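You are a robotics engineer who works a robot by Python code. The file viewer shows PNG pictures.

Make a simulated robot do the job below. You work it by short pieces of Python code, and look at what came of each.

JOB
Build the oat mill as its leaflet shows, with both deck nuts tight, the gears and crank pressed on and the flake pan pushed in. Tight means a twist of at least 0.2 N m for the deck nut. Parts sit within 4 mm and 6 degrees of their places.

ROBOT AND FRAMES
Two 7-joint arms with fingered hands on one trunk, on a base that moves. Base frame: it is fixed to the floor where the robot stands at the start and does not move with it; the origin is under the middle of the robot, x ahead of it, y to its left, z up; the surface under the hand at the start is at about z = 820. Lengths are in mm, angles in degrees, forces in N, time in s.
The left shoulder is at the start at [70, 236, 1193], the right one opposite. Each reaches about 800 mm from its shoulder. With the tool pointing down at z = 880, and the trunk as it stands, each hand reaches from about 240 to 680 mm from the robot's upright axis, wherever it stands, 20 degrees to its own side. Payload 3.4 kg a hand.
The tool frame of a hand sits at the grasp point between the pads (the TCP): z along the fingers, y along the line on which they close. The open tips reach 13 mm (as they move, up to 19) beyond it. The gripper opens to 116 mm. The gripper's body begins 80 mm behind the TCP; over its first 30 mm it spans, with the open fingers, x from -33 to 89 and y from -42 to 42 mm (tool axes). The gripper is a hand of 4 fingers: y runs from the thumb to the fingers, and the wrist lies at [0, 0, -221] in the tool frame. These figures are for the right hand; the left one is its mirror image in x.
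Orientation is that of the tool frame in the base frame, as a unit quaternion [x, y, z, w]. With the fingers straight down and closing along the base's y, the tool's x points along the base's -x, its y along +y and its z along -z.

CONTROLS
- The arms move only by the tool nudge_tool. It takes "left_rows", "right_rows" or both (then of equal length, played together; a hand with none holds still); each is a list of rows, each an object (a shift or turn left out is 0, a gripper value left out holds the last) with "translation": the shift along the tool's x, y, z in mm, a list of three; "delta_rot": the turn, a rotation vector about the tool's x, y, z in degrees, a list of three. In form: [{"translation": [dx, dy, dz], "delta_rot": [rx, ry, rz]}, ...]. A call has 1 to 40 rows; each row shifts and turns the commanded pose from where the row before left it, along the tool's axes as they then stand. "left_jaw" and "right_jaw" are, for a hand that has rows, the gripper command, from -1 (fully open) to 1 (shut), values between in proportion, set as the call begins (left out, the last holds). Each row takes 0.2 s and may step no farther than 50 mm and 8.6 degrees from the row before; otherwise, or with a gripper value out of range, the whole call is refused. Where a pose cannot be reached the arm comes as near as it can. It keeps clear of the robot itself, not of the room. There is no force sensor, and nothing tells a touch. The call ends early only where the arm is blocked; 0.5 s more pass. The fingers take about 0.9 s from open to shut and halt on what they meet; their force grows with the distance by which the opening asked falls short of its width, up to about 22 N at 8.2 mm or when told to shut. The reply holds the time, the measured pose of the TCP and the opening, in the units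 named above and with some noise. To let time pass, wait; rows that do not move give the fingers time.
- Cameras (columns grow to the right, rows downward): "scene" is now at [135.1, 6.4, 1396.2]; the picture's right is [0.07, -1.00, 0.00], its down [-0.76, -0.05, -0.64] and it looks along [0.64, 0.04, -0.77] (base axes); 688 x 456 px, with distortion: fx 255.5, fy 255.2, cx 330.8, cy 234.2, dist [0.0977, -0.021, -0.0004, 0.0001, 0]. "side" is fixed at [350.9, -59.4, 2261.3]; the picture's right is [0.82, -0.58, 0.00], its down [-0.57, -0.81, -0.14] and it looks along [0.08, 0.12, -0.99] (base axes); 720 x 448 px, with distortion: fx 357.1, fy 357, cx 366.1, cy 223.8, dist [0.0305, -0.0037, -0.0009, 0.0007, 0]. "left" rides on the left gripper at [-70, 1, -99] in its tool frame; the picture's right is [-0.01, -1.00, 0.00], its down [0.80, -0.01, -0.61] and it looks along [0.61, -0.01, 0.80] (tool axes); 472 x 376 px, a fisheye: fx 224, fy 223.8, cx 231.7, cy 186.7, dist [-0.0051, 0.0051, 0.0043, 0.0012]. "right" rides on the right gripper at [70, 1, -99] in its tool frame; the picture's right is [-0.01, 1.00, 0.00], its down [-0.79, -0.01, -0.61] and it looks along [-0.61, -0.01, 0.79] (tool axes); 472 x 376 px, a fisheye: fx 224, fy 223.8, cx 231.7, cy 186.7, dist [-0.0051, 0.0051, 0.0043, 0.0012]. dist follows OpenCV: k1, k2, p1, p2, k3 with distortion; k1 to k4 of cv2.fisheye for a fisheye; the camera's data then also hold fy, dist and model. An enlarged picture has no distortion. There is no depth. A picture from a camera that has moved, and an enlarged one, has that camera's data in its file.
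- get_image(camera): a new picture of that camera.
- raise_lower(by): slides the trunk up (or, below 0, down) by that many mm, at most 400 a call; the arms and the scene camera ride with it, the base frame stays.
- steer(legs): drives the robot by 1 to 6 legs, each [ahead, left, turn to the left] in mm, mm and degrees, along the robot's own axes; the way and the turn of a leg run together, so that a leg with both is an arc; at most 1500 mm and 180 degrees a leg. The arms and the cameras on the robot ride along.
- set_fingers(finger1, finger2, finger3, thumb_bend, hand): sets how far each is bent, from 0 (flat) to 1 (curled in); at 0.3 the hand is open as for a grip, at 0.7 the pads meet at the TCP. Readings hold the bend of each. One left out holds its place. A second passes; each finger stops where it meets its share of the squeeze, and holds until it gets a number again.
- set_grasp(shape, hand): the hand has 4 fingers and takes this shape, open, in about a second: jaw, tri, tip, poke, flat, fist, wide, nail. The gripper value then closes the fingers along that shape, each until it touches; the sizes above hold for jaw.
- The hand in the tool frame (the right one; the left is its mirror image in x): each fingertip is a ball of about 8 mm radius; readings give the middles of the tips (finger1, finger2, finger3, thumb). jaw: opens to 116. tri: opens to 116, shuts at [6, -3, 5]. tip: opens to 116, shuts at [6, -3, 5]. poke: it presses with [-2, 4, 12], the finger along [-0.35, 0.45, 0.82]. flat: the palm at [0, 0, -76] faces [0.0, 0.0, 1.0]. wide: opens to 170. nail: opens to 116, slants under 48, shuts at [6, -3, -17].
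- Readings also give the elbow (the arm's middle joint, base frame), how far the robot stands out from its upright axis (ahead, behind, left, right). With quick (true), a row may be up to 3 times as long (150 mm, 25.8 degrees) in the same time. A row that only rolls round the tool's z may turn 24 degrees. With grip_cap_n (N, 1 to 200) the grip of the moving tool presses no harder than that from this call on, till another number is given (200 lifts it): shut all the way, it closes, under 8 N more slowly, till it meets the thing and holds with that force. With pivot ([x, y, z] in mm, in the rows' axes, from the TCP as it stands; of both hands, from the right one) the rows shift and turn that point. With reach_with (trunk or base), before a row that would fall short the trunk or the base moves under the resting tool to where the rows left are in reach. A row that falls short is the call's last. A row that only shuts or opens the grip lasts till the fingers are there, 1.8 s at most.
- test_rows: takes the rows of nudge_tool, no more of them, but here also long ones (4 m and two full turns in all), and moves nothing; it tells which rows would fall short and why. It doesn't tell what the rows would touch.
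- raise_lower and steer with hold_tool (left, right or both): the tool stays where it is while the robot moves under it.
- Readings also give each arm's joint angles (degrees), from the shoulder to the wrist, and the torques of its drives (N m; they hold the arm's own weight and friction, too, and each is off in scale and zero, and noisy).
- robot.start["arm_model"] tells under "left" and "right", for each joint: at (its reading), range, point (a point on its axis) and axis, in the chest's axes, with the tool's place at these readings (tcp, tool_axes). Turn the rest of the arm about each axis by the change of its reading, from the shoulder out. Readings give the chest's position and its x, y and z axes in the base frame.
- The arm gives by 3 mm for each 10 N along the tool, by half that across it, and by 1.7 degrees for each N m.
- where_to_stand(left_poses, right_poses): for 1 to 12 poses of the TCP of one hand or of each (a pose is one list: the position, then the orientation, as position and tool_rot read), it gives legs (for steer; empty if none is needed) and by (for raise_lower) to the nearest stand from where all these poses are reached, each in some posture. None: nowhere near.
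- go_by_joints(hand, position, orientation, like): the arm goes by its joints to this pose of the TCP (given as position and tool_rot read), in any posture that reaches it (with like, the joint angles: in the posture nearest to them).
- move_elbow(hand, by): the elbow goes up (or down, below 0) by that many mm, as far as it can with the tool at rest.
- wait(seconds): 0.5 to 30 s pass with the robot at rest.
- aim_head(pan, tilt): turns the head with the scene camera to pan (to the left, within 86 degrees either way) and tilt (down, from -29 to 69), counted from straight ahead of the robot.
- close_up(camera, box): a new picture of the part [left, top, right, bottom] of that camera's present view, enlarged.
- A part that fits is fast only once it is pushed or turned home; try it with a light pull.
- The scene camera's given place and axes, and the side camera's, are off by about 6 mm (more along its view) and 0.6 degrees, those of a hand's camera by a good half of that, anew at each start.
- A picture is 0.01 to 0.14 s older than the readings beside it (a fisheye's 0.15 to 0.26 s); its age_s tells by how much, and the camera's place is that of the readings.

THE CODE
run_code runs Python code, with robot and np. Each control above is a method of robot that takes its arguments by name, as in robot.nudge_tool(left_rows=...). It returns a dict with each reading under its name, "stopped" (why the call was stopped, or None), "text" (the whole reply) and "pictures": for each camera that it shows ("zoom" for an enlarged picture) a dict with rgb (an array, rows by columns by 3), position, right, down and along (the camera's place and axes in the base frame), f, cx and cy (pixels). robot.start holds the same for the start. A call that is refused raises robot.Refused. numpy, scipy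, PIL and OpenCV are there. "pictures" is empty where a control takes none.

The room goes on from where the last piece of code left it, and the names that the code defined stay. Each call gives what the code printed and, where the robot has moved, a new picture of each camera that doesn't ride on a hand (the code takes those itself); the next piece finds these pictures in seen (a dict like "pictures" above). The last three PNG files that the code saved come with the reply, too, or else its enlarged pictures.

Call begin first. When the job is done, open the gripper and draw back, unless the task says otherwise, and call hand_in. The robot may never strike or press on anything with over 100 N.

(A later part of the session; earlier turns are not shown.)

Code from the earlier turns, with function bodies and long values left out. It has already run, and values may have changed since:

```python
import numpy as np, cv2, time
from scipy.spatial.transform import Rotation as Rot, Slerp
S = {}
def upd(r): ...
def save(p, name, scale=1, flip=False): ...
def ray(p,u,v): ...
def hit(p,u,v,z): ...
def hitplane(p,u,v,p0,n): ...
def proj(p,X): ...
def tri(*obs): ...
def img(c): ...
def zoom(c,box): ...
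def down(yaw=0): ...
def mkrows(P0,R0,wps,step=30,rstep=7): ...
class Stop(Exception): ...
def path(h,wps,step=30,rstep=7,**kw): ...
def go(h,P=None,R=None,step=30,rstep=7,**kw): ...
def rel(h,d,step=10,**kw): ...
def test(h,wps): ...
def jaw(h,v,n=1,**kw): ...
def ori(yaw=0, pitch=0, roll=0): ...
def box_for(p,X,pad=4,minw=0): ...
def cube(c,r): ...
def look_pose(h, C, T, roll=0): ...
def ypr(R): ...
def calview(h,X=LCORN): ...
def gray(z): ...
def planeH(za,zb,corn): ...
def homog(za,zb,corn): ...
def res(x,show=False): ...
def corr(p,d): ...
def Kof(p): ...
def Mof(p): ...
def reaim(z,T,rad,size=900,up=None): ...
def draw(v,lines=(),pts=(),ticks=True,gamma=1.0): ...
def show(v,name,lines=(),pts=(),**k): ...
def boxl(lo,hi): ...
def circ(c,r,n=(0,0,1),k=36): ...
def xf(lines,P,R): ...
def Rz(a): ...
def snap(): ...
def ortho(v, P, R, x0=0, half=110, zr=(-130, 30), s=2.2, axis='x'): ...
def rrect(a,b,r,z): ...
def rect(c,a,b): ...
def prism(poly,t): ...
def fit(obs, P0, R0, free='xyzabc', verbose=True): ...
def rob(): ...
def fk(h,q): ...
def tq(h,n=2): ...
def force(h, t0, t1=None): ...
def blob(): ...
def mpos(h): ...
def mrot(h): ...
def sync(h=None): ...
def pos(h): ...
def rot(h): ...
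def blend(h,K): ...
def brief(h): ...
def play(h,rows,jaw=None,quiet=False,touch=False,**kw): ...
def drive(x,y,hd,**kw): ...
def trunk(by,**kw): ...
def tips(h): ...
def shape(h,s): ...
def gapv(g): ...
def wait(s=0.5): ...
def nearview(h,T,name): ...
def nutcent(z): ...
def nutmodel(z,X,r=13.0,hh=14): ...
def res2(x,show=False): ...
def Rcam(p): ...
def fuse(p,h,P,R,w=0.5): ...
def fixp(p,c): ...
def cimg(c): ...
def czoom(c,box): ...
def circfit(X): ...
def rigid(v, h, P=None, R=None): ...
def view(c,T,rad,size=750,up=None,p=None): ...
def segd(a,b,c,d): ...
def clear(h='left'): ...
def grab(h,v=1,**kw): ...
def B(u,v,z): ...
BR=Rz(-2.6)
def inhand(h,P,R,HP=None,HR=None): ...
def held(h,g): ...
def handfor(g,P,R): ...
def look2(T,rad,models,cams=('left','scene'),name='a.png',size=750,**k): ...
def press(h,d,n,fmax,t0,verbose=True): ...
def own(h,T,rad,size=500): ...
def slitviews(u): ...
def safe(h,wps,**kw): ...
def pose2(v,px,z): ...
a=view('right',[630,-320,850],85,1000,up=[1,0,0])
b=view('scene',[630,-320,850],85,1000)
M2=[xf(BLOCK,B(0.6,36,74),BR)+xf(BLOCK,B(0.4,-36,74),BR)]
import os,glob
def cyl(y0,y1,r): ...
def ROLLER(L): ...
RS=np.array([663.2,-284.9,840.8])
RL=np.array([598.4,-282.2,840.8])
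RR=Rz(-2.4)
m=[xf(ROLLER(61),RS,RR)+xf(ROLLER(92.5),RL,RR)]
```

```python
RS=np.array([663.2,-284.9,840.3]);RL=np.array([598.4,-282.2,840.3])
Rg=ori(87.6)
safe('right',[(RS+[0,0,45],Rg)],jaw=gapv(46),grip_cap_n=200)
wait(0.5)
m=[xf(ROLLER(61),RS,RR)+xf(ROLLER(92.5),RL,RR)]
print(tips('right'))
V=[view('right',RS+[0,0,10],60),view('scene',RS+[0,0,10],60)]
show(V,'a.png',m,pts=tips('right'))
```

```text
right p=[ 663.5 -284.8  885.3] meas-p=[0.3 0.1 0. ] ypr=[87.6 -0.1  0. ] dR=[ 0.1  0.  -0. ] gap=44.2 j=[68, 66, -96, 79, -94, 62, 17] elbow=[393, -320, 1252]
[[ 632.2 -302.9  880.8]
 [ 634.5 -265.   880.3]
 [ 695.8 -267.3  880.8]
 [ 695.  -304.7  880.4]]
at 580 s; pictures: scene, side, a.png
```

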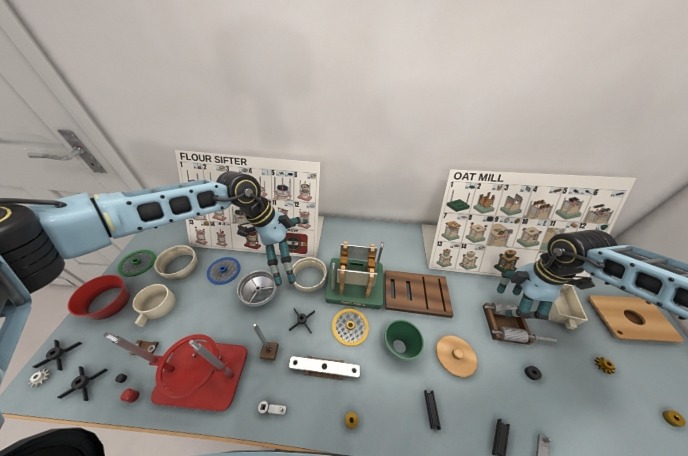

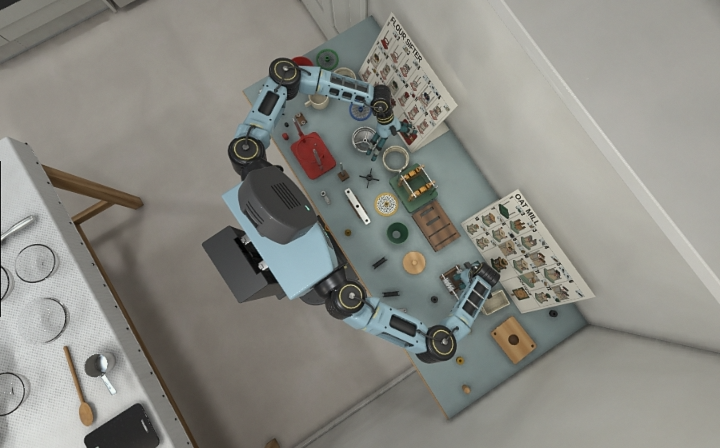

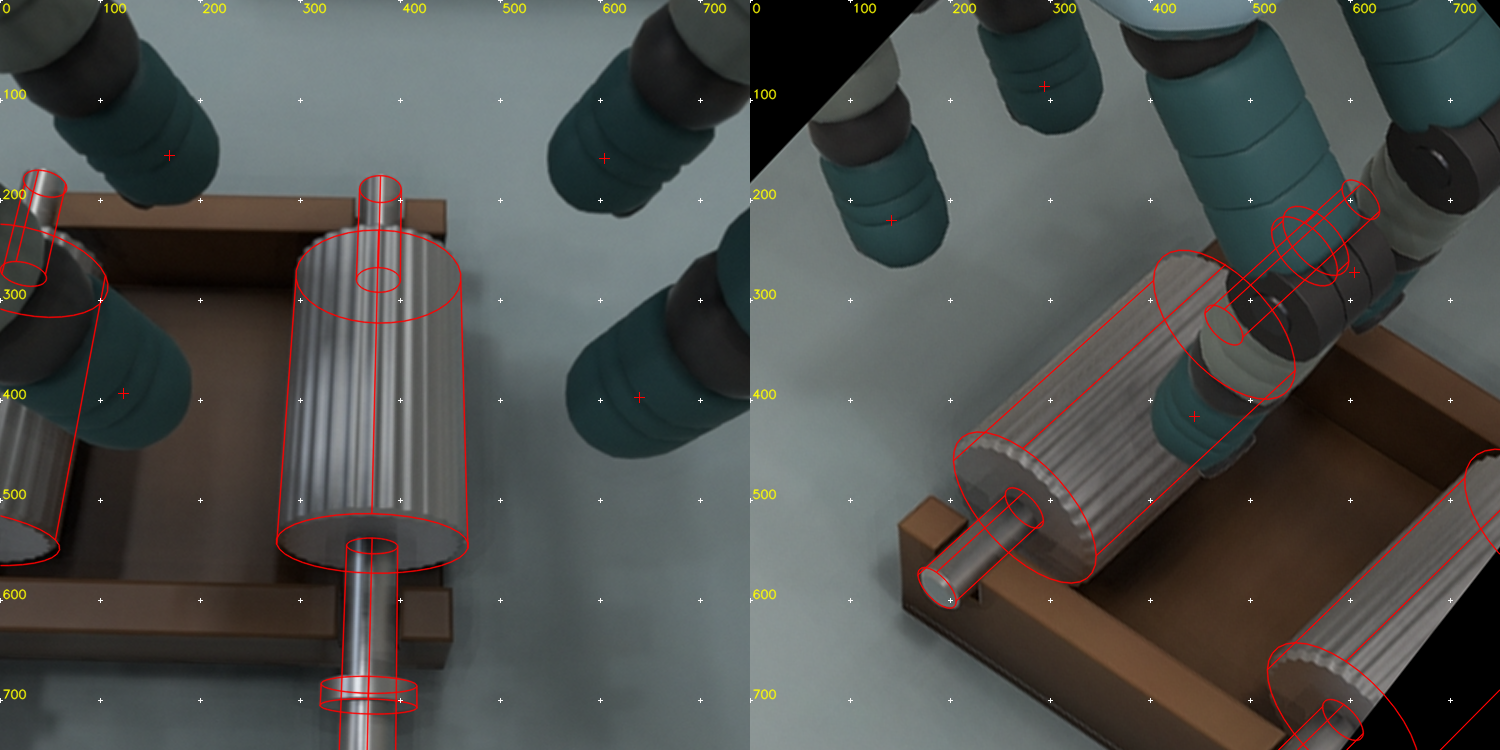

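```python
go('right',RS+[-0.3,0,20],Rg,step=15,quiet=True); t0=tq('right')
go('right',RS+[-0.3,0,5.5],Rg,step=6); print(force('right',t0,tq('right',1)))
grab('right',grip_cap_n=16)
gS=inhand('right',RS,RR); print(gS[0])
go('right',pos('right')+[0,0,14.5],step=5); t1=tq('right'); print(force('right',t0,t1))
go('right',pos('right')+[0,0,40],step=10)
m=[xf(ROLLER(61),*held('right',gS))]
V=[view('right',held('right',gS)[0]+[0,-10,0],65),view('scene',held('right',gS)[0],65)]
show(V,'a.png',m,pts=tips('right')); print(S['right_fingertips'])
```

```text
right p=[ 663.  -285.5  845.9] meas-p=[ 0.1 -1.4  0.4] ypr=[87.6 -0.1  0. ] dR=[ 0.2  0.1 -0. ] gap=46.0 j=[64, 62, -97, 73, -93, 57, 15] elbow=[404, -312, 1232]
(array([ 0.2,  0. , -0. ]), 0.06)
gap 26.1 [[18.0, 19.6, 3.8], [-19.2, 19.6, 3.8], [-18.6, -19.6, 3.9], [19.2, -18.8, 4.5]] meas-p [ 0.3 -1.5  0.2]
[-0.6 -0.2  5.6]
right p=[ 663.3 -285.4  860.2] meas-p=[ 1.1  0.1 -0.6] ypr=[87.6 -0.1  0. ] dR=[ 0.1  0.  -0. ] gap=26.1 j=[65, 64, -96, 75, -94, 59, 16] elbow=[400, -316, 1242]
(array([0.1, 0. , 2.2]), -0.03)
right p=[ 663.2 -285.7  900.5] meas-p=[-0.5 -0.7  1. ] ypr=[87.6 -0.1 -0. ] dR=[ 0.  -0.2 -0. ] gap=26.1 j=[69, 68, -95, 81, -95, 64, 17] elbow=[389, -326, 1258]
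[[18.0, 19.6, 3.8], [-19.2, 19.6, 3.8], [-18.6, -19.6, 3.9], [19.2, -18.8, 4.5]]
at 590 s; pictures: scene, side, a.png
```

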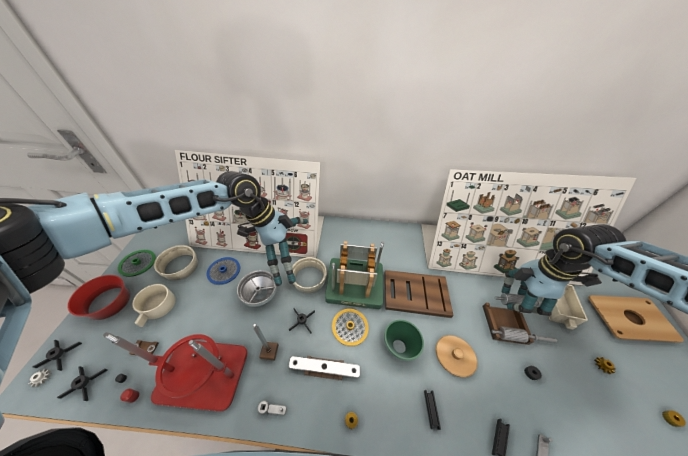

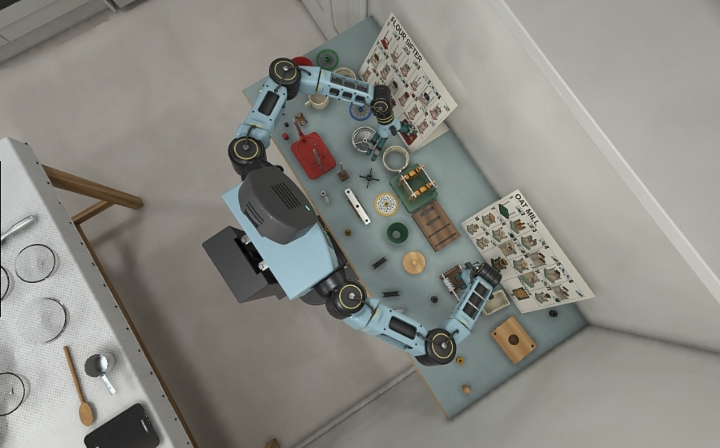

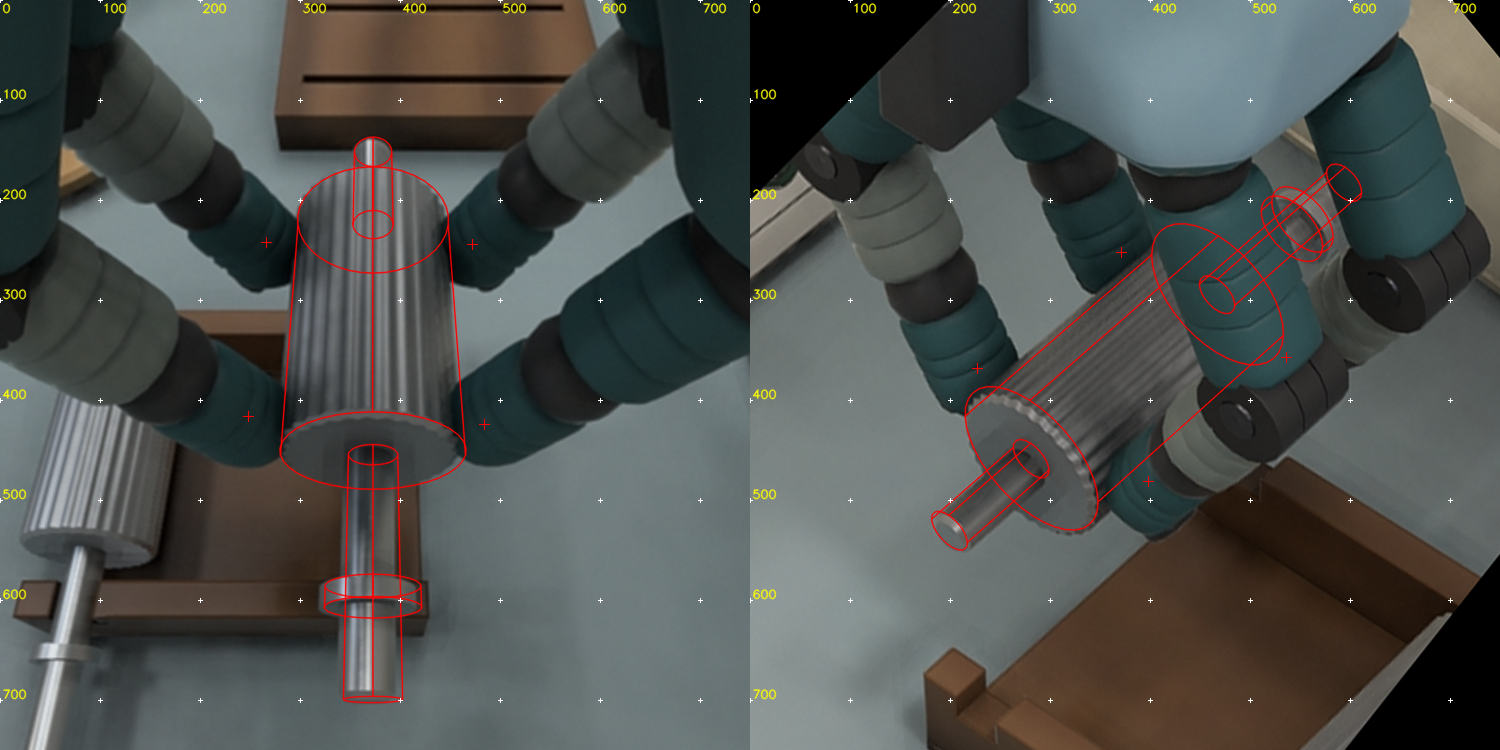

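```python
gS=(np.array([-0.8,0,6.2]),gS[1])
def Ry(a): return Rot.from_euler('y',a,degrees=True)
def Rx(a): return Rot.from_euler('x',a,degrees=True)
def rollerpose(g,u,v,z,tilt):
    HR=BR*Ry(-tilt)*ori(90); return B(u,v,z)-HR.apply(g[0]),HR
P1,R1=rollerpose(gS,15.5,-1,175,20); P2,R2=rollerpose(gS,15.5,-1,135,20)
safe('right',[([663,-280,1030],None),(P1,R1),(P2,R2)],step=25)
wait(0.5)
m=[xf(ROLLER(61),*held('right',gS)),M2[0] if isinstance(M2[0],list) else M2]
T=B(10,0,110)
V=[view(c,T,65) for c in ('right','left','scene')]
show(V[:2],'a.png',m); show(V[2],'b.png',m)
```

```text
right p=[725.1 109.2 990.1] meas-p=[-0.   0.2 -0.1] ypr=[ 87.3   0.2 -20. ] dR=[-0.  0. -0.] gap=25.6 j=[79, 22, -96, 93, -121, 76, 79] elbow=[527, -161, 1251]
at 596 s; pictures: scene, side, a.png, b.png
```

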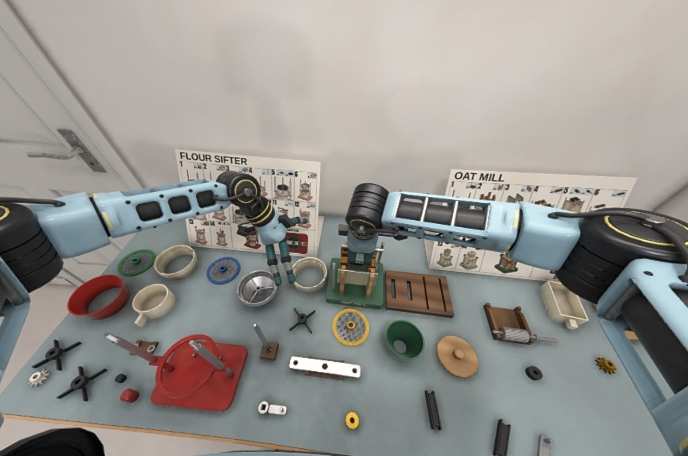

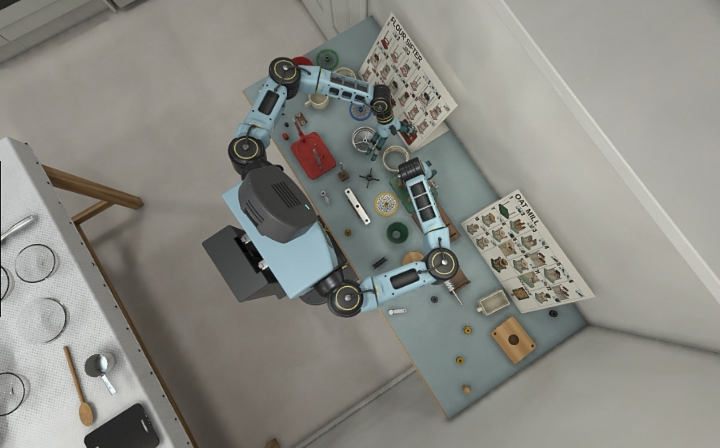

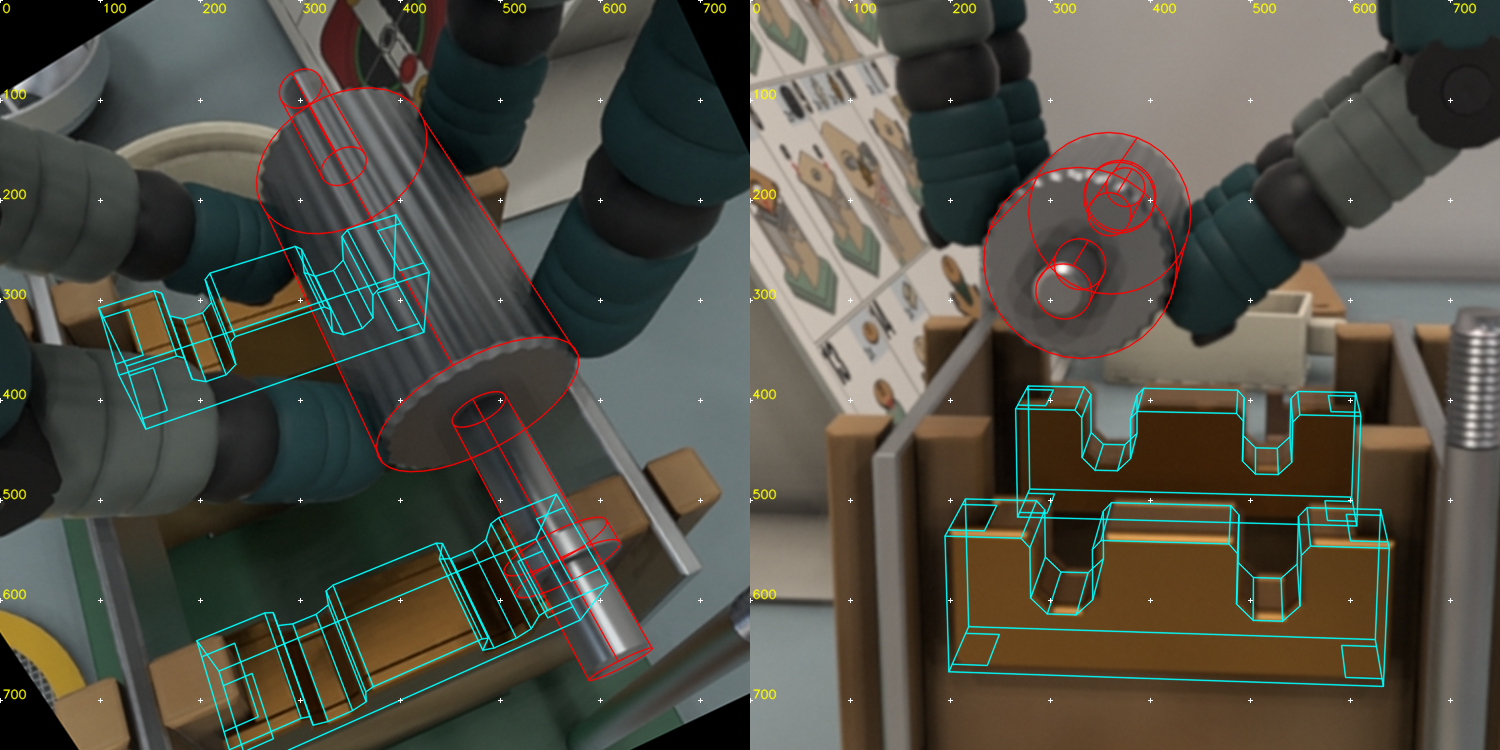

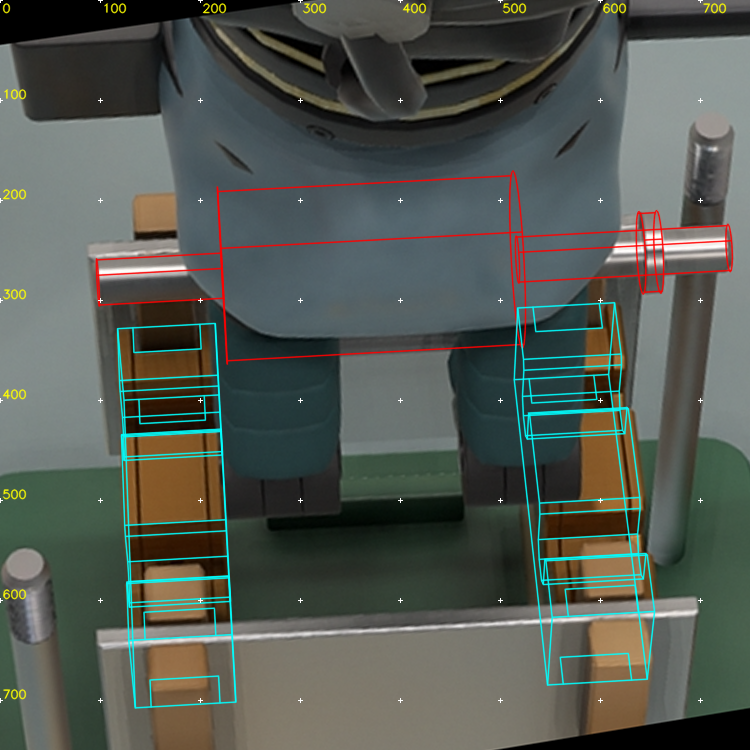

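```python
P3,R3=rollerpose(gS,15.5,-1,118,20)
go('right',P3,R3,step=8); t0=tq('right')
P3,R3=rollerpose(gS,15.5,-1,111,20)
go('right',P3,R3,step=4); print(force('right',t0,tq('right',1)))
m=[xf(ROLLER(61),*held('right',gS)),M2[0] if isinstance(M2[0],list) else M2]
V=[view('right',B(15,-38,100),30),view('left',B(15,30,100),40),view('scene',B(15,-38,100),30),view('scene',B(15,35,100),30)]
show(V[:2],'a.png',m); show([V[3],V[2]],'b.png',m); show([V[0],V[2]],'c.png')
```

```text
right p=[726.2 107.2 973. ] meas-p=[ 0.6 -0.5 -0.9] ypr=[ 87.3   0.1 -20. ] dR=[-0.1  0.  -0.1] gap=25.6 j=[78, 22, -97, 92, -122, 75, 79] elbow=[525, -165, 1246]
right p=[725.9 107.8 967. ] meas-p=[0.6 0.4 0.4] ypr=[ 87.5  -0.1 -20.1] dR=[ 0.2 -0.2  0.1] gap=25.6 j=[77, 22, -97, 92, -123, 74, 79] elbow=[525, -162, 1243]
(array([ 0.5,  0.1, -0.9]), -0.04)
at 600 s; pictures: scene, side, a.png, b.png, c.png
```

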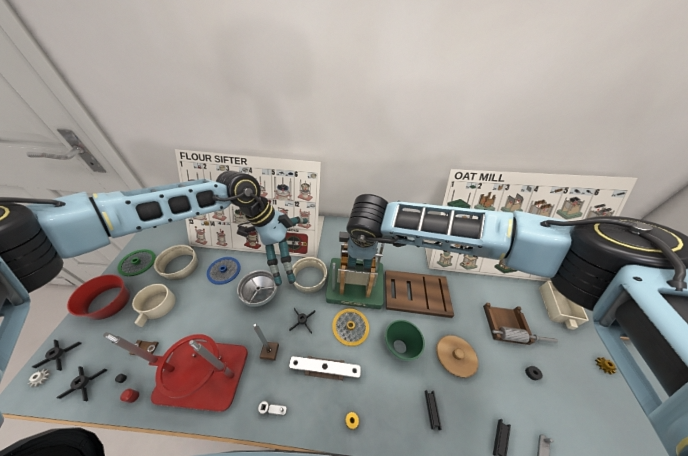

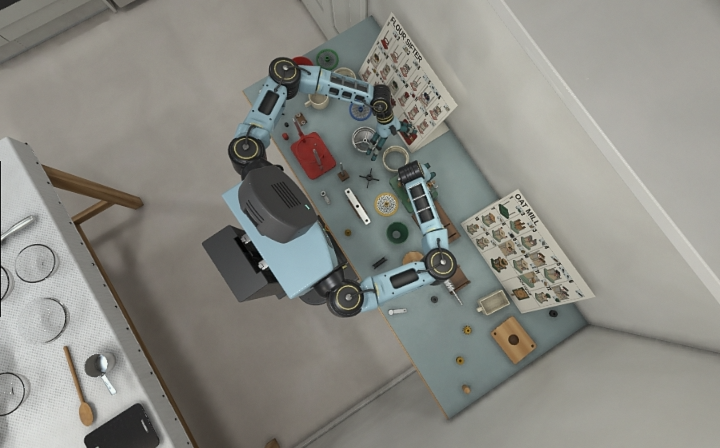

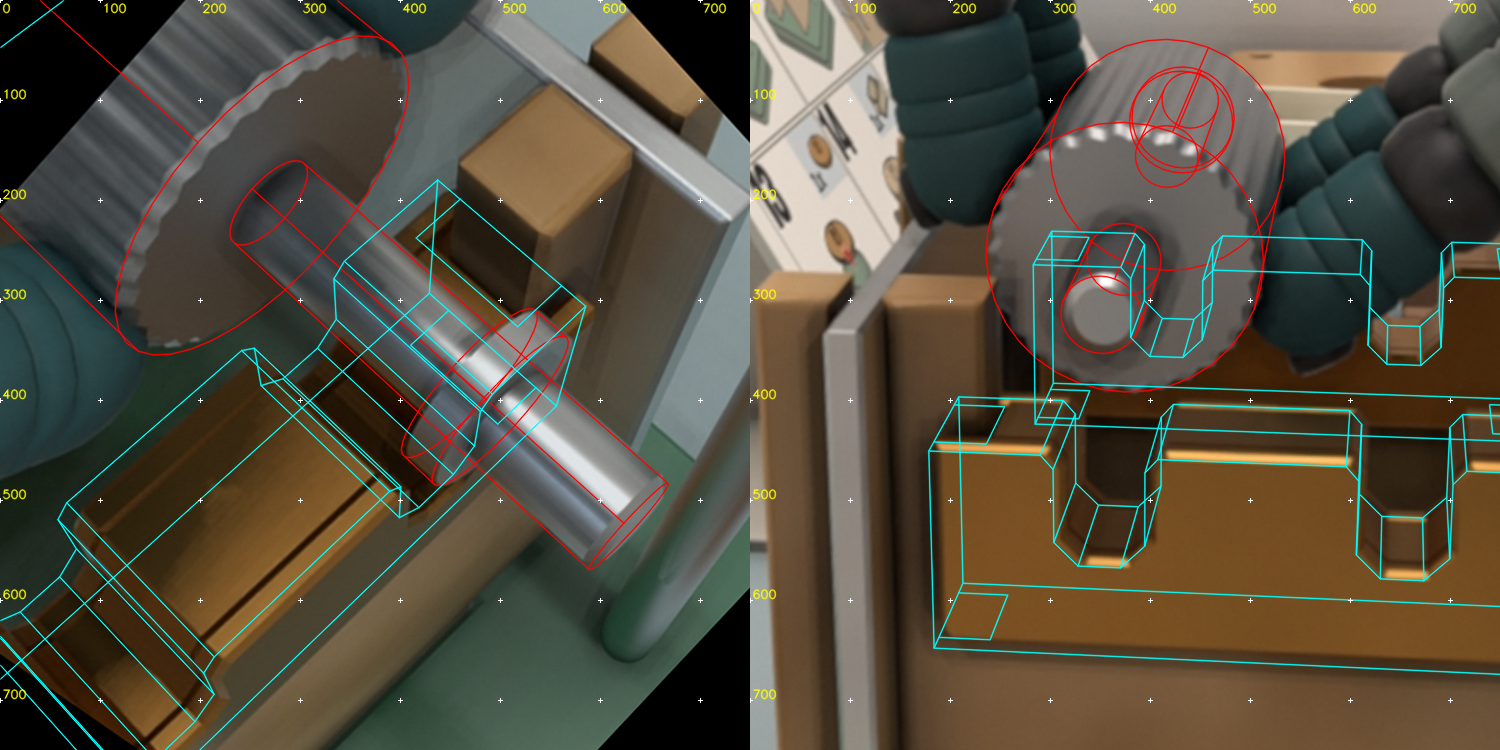

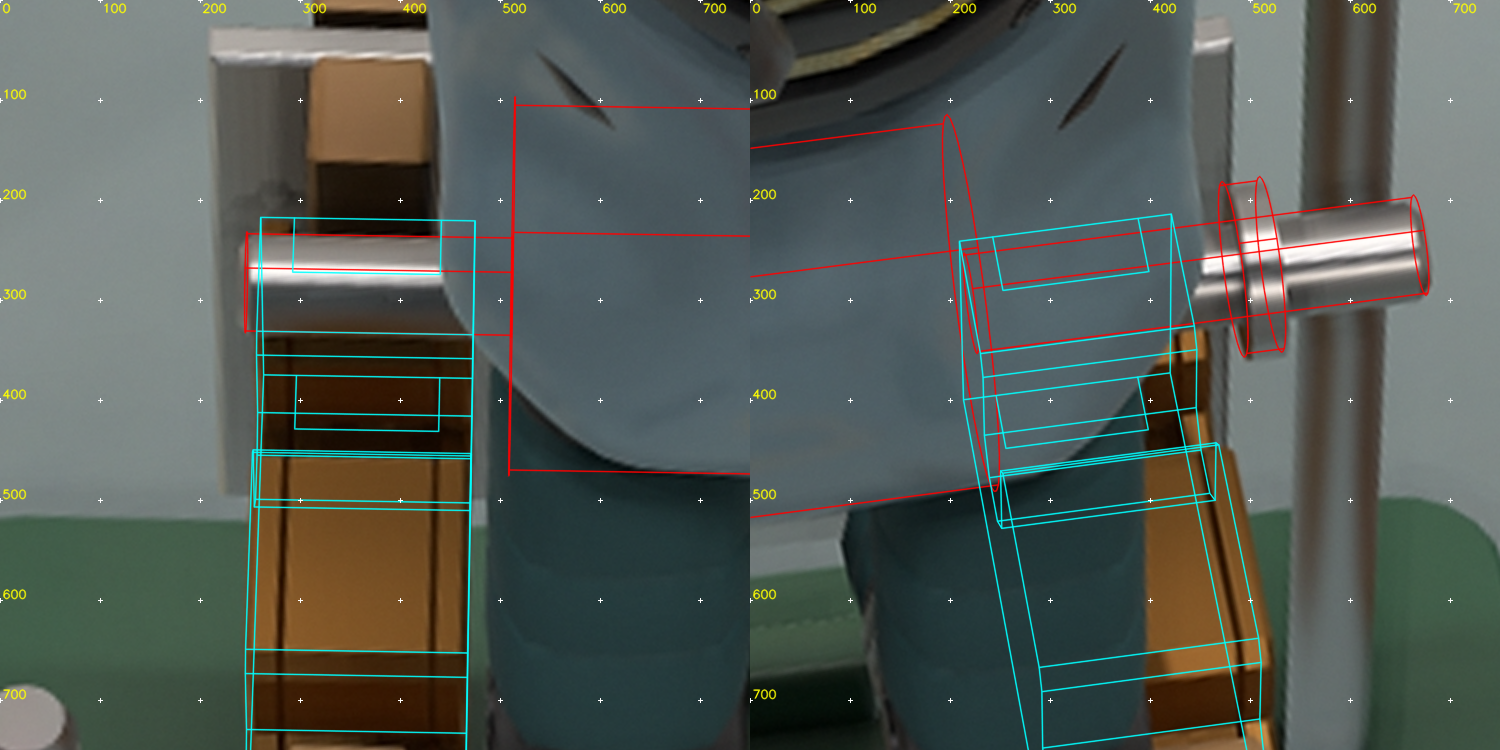

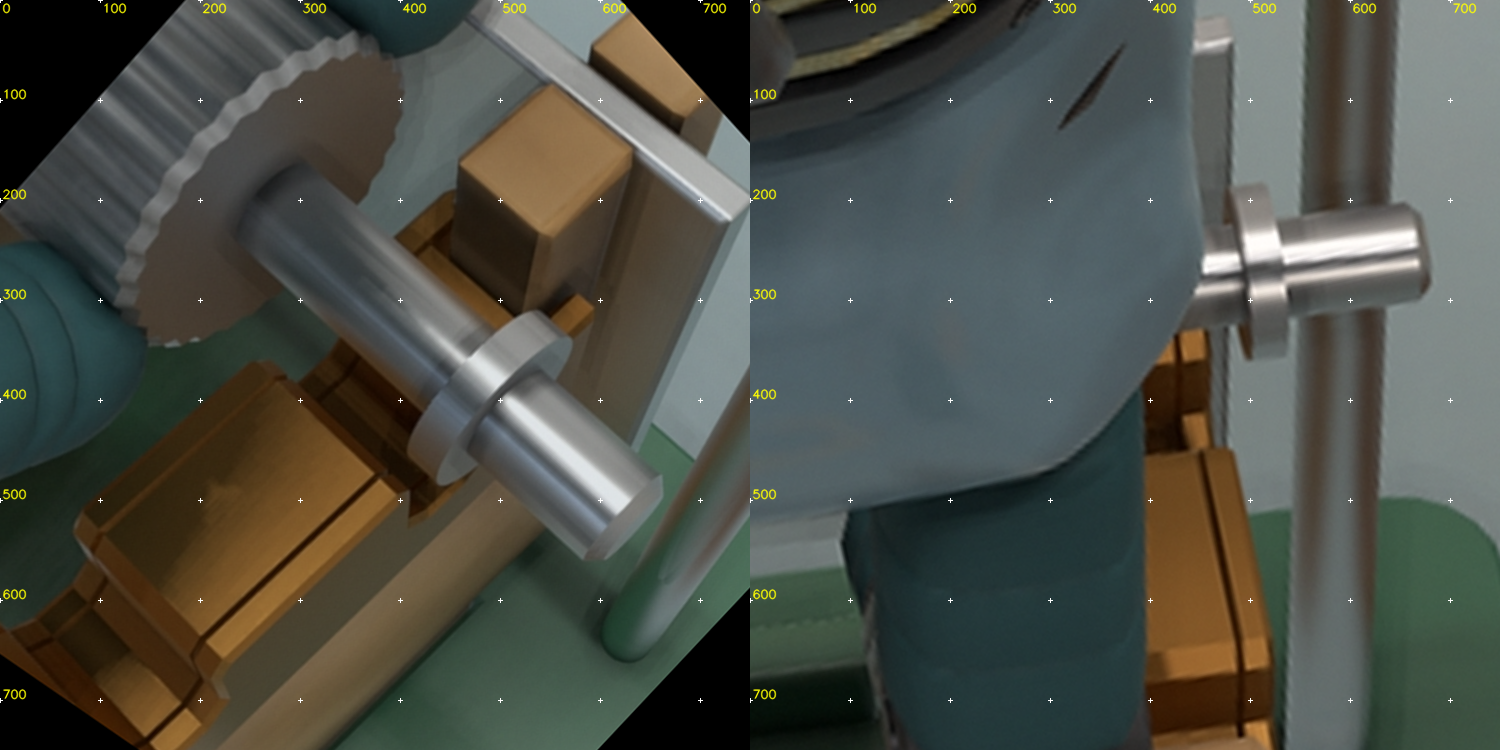

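```python
P3,R3=rollerpose(gS,14.3,-1.3,114,20); go('right',P3,R3,step=4,quiet=True)
for z in (110,107,104.5):
    P3,R3=rollerpose(gS,14.3,-1.3,z,20); go('right',P3,R3,step=4,touch=True,quiet=True); F,tw=force('right',t0,tq('right',1)); print(z,F,tw,mpos('right')-pos('right'))
    if F[2]<-2.5: break
m=[xf(ROLLER(61),*held('right',gS)),M2[0] if isinstance(M2[0],list) else M2]
V=[view('right',B(15,-38,100),30),view('left',B(5,30,100),55)]
show(V[:2],'a.png',m); show(V,'b.png')
```

```text
110 [-0.1 -0.1  0.2] 0.01 [ 0.1 -0.5 -0.6]
107 [-0.3 -0.2  0.3] 0.0 [-1.3 -0.4  1. ]
104.5 [ 0.1  0.2 -0.2] 0.02 [-0.2 -0.6  0.2]
at 604 s; pictures: scene, side, a.png, b.png
```

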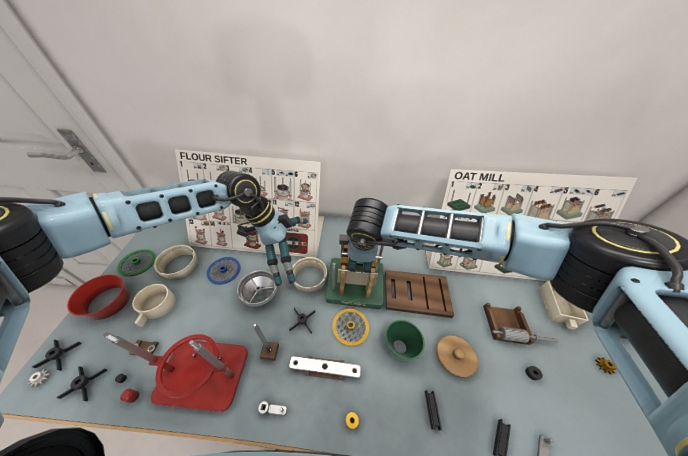

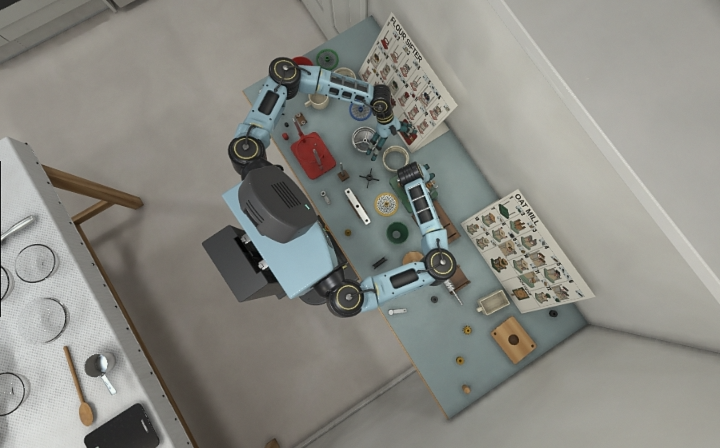

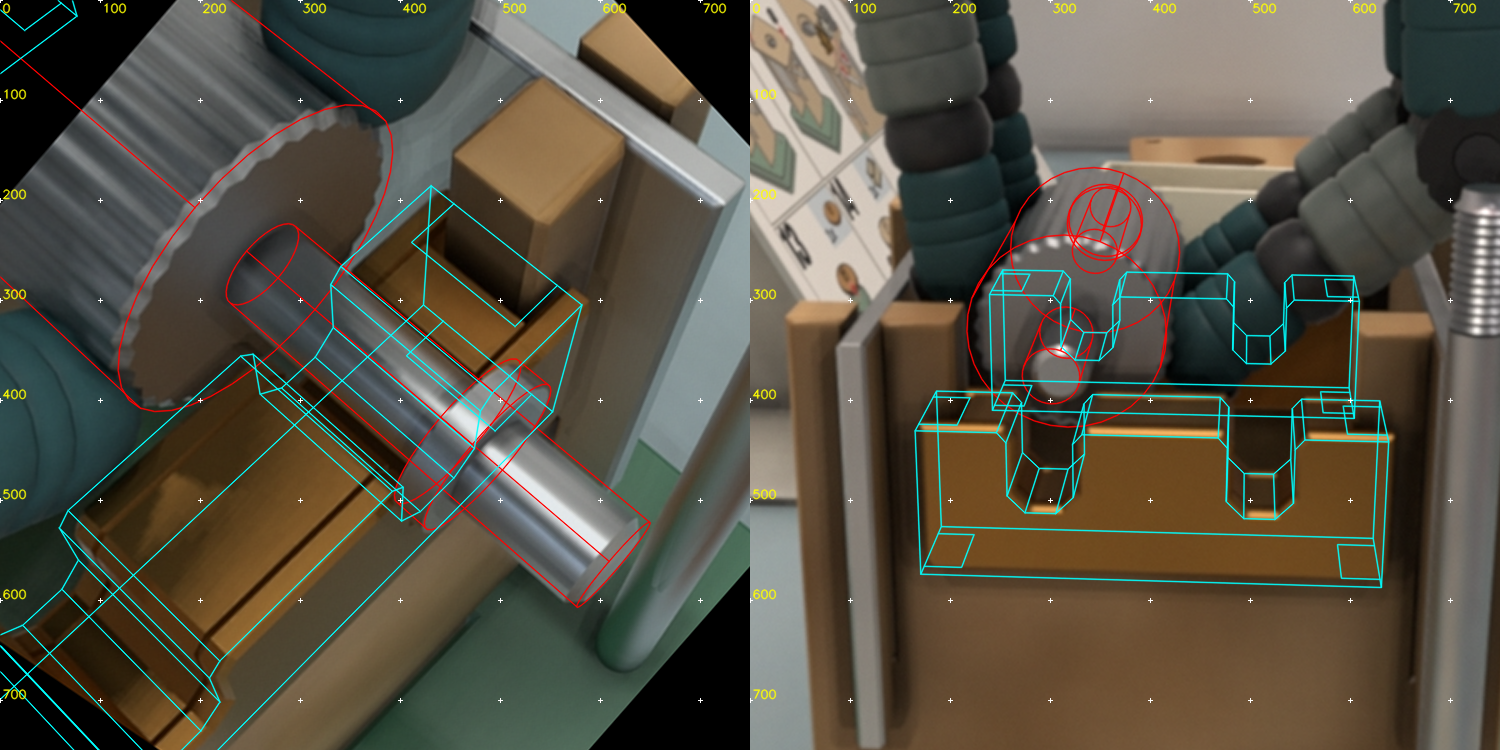

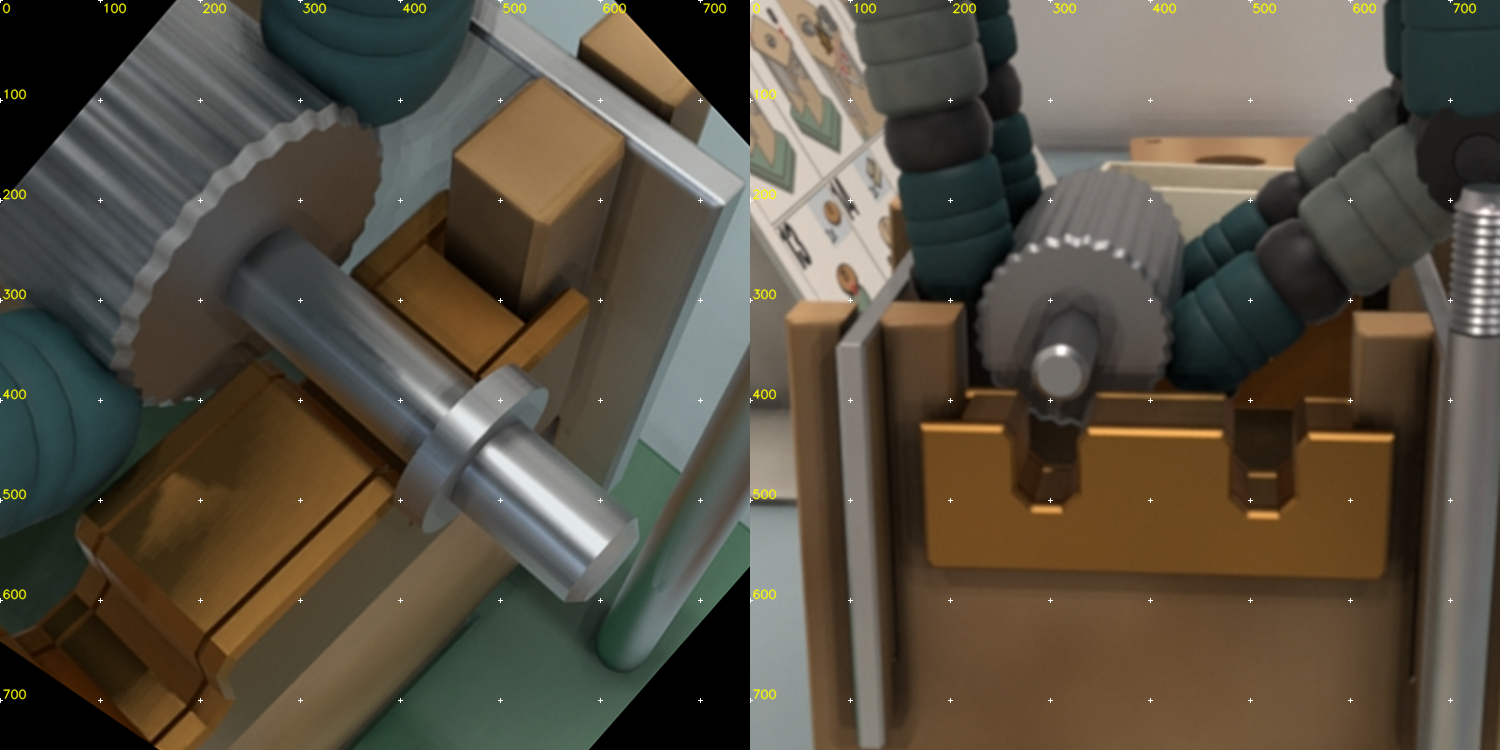

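```python
P3,R3=rollerpose(gS,14.9,-1.3,105,20); go('right',P3,R3,step=4,touch=True,quiet=True)
jaw('right',gapv(34),n=3,touch=True); 
v1=view('left',B(5,30,100),55)
print(force('right',t0,tq('right',1)))
go('right',pos('right')+BR.apply([-3,0,12]),step=6,quiet=True)
go('right',pos('right')+BR.apply([-10,0,45]),step=15)
m=[xf(ROLLER(61),B(16,-1,88),BR)]
V=[view('right',B(10,-20,95),55),view('left',B(5,30,100),55),view('scene',B(5,0,95),70)]
show(V[:2],'a.png',m); show([v1,V[2]],'b.png')
```

```text
right p=[725.  107.3 960.8] meas-p=[-1.   0.6 -1.2] ypr=[ 87.4   0.  -20. ] dR=[ 0.  -0.3  0.1] gap=33.3 j=[77, 22, -97, 92, -124, 73, 79] elbow=[525, -161, 1239]
(array([ 1.5, -0.4, -3.5]), -0.01)
right p=[ 711.8  108.  1018. ] meas-p=[ 0.5  0.5 -0.3] ypr=[ 87.5  -0.  -20.1] dR=[ 0.  -0.2  0.1] gap=33.9 j=[81, 25, -94, 99, -119, 80, 80] elbow=[526, -177, 1262]
at 609 s; pictures: scene, side, a.png, b.png
```

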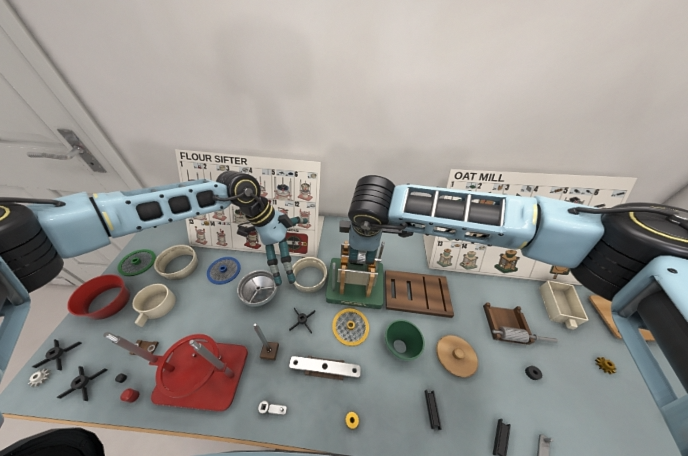

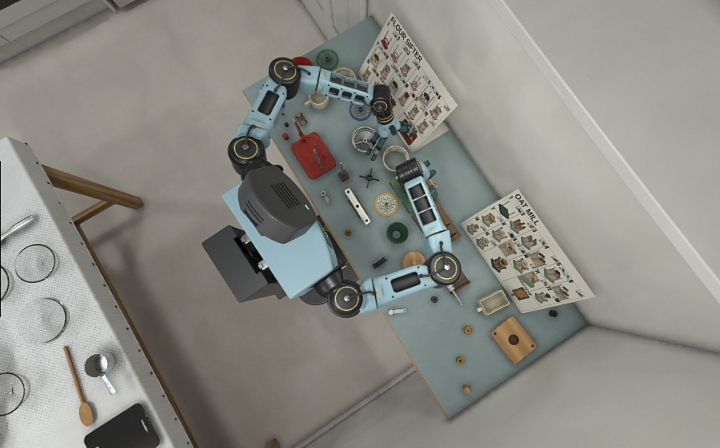

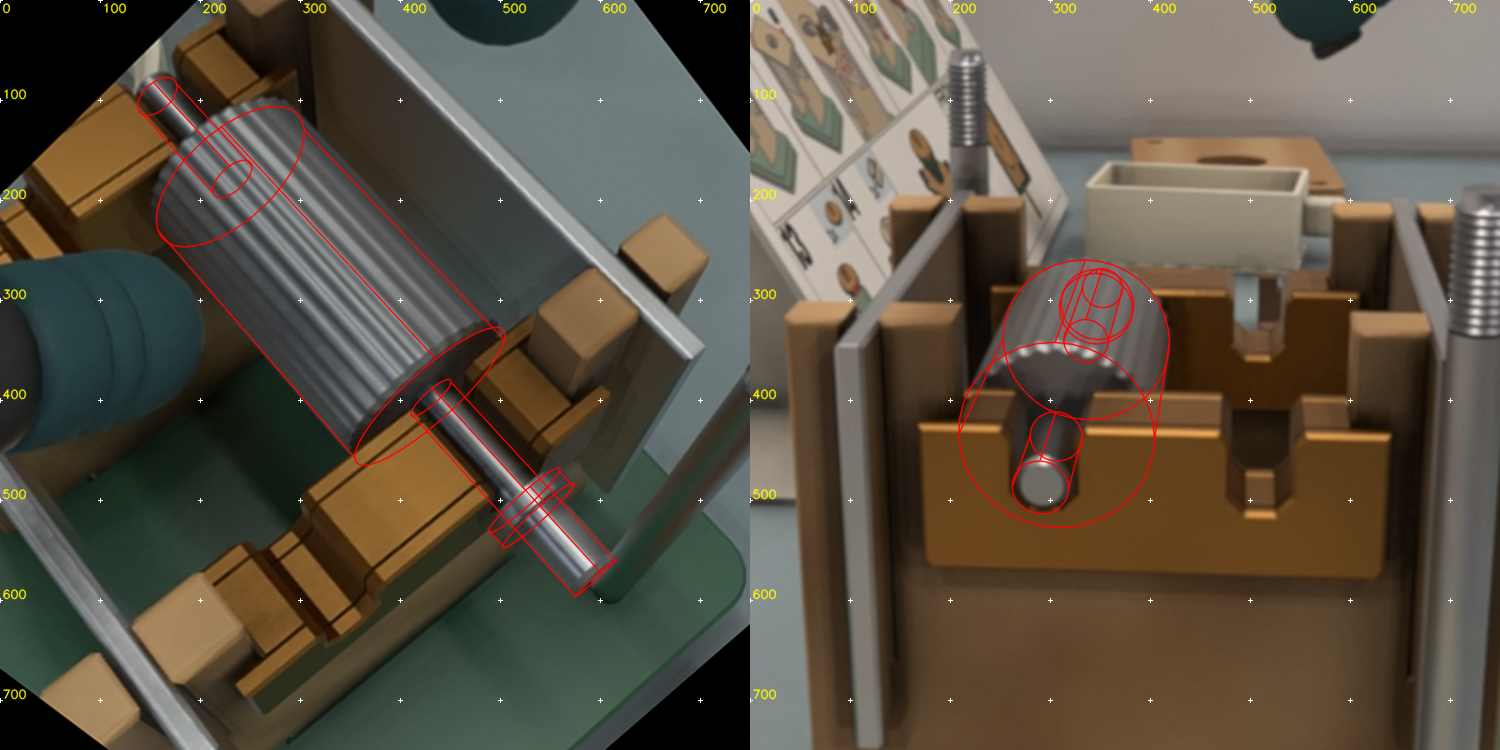

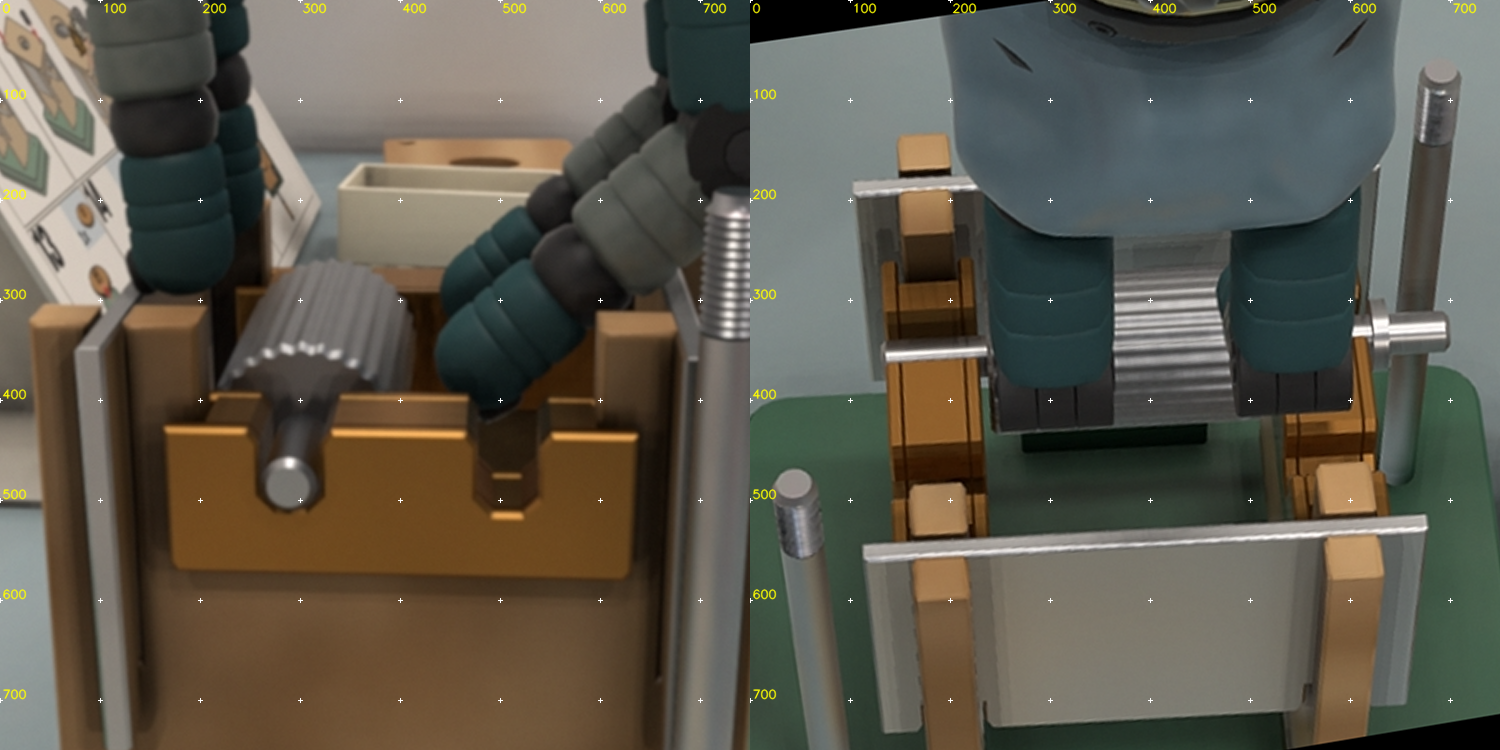

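```python
M3=xf(ROLLER(61),B(16,-1,88),BR)
safe('right',[([700,60,1045],ori(87.6)),([600,-270,1000],None),(RL+[0,0,45],ori(87.6))],jaw=gapv(46))
wait(0.5)
m=[xf(ROLLER(92.5),RL,RR)]
print(tips('right'))
V=[view('right',RL+[0,-20,10],70),view('scene',RL+[0,-20,10],70)]
show(V,'a.png',m,pts=tips('right'))
```

```text
right p=[ 596.9 -283.9  884. ] meas-p=[-0.2 -0.2 -0.2] ypr=[87.7 -0.1  0.3] dR=[0. 0. 0.] gap=46.0 j=[63, 78, -95, 95, -99, 59, 22] elbow=[341, -347, 1267]
[[ 566.  -301.8  879.5]
 [ 568.1 -263.7  880.6]
 [ 630.1 -266.3  878.6]
 [ 627.6 -304.6  878.3]]
at 613 s; pictures: scene, side, a.png
```

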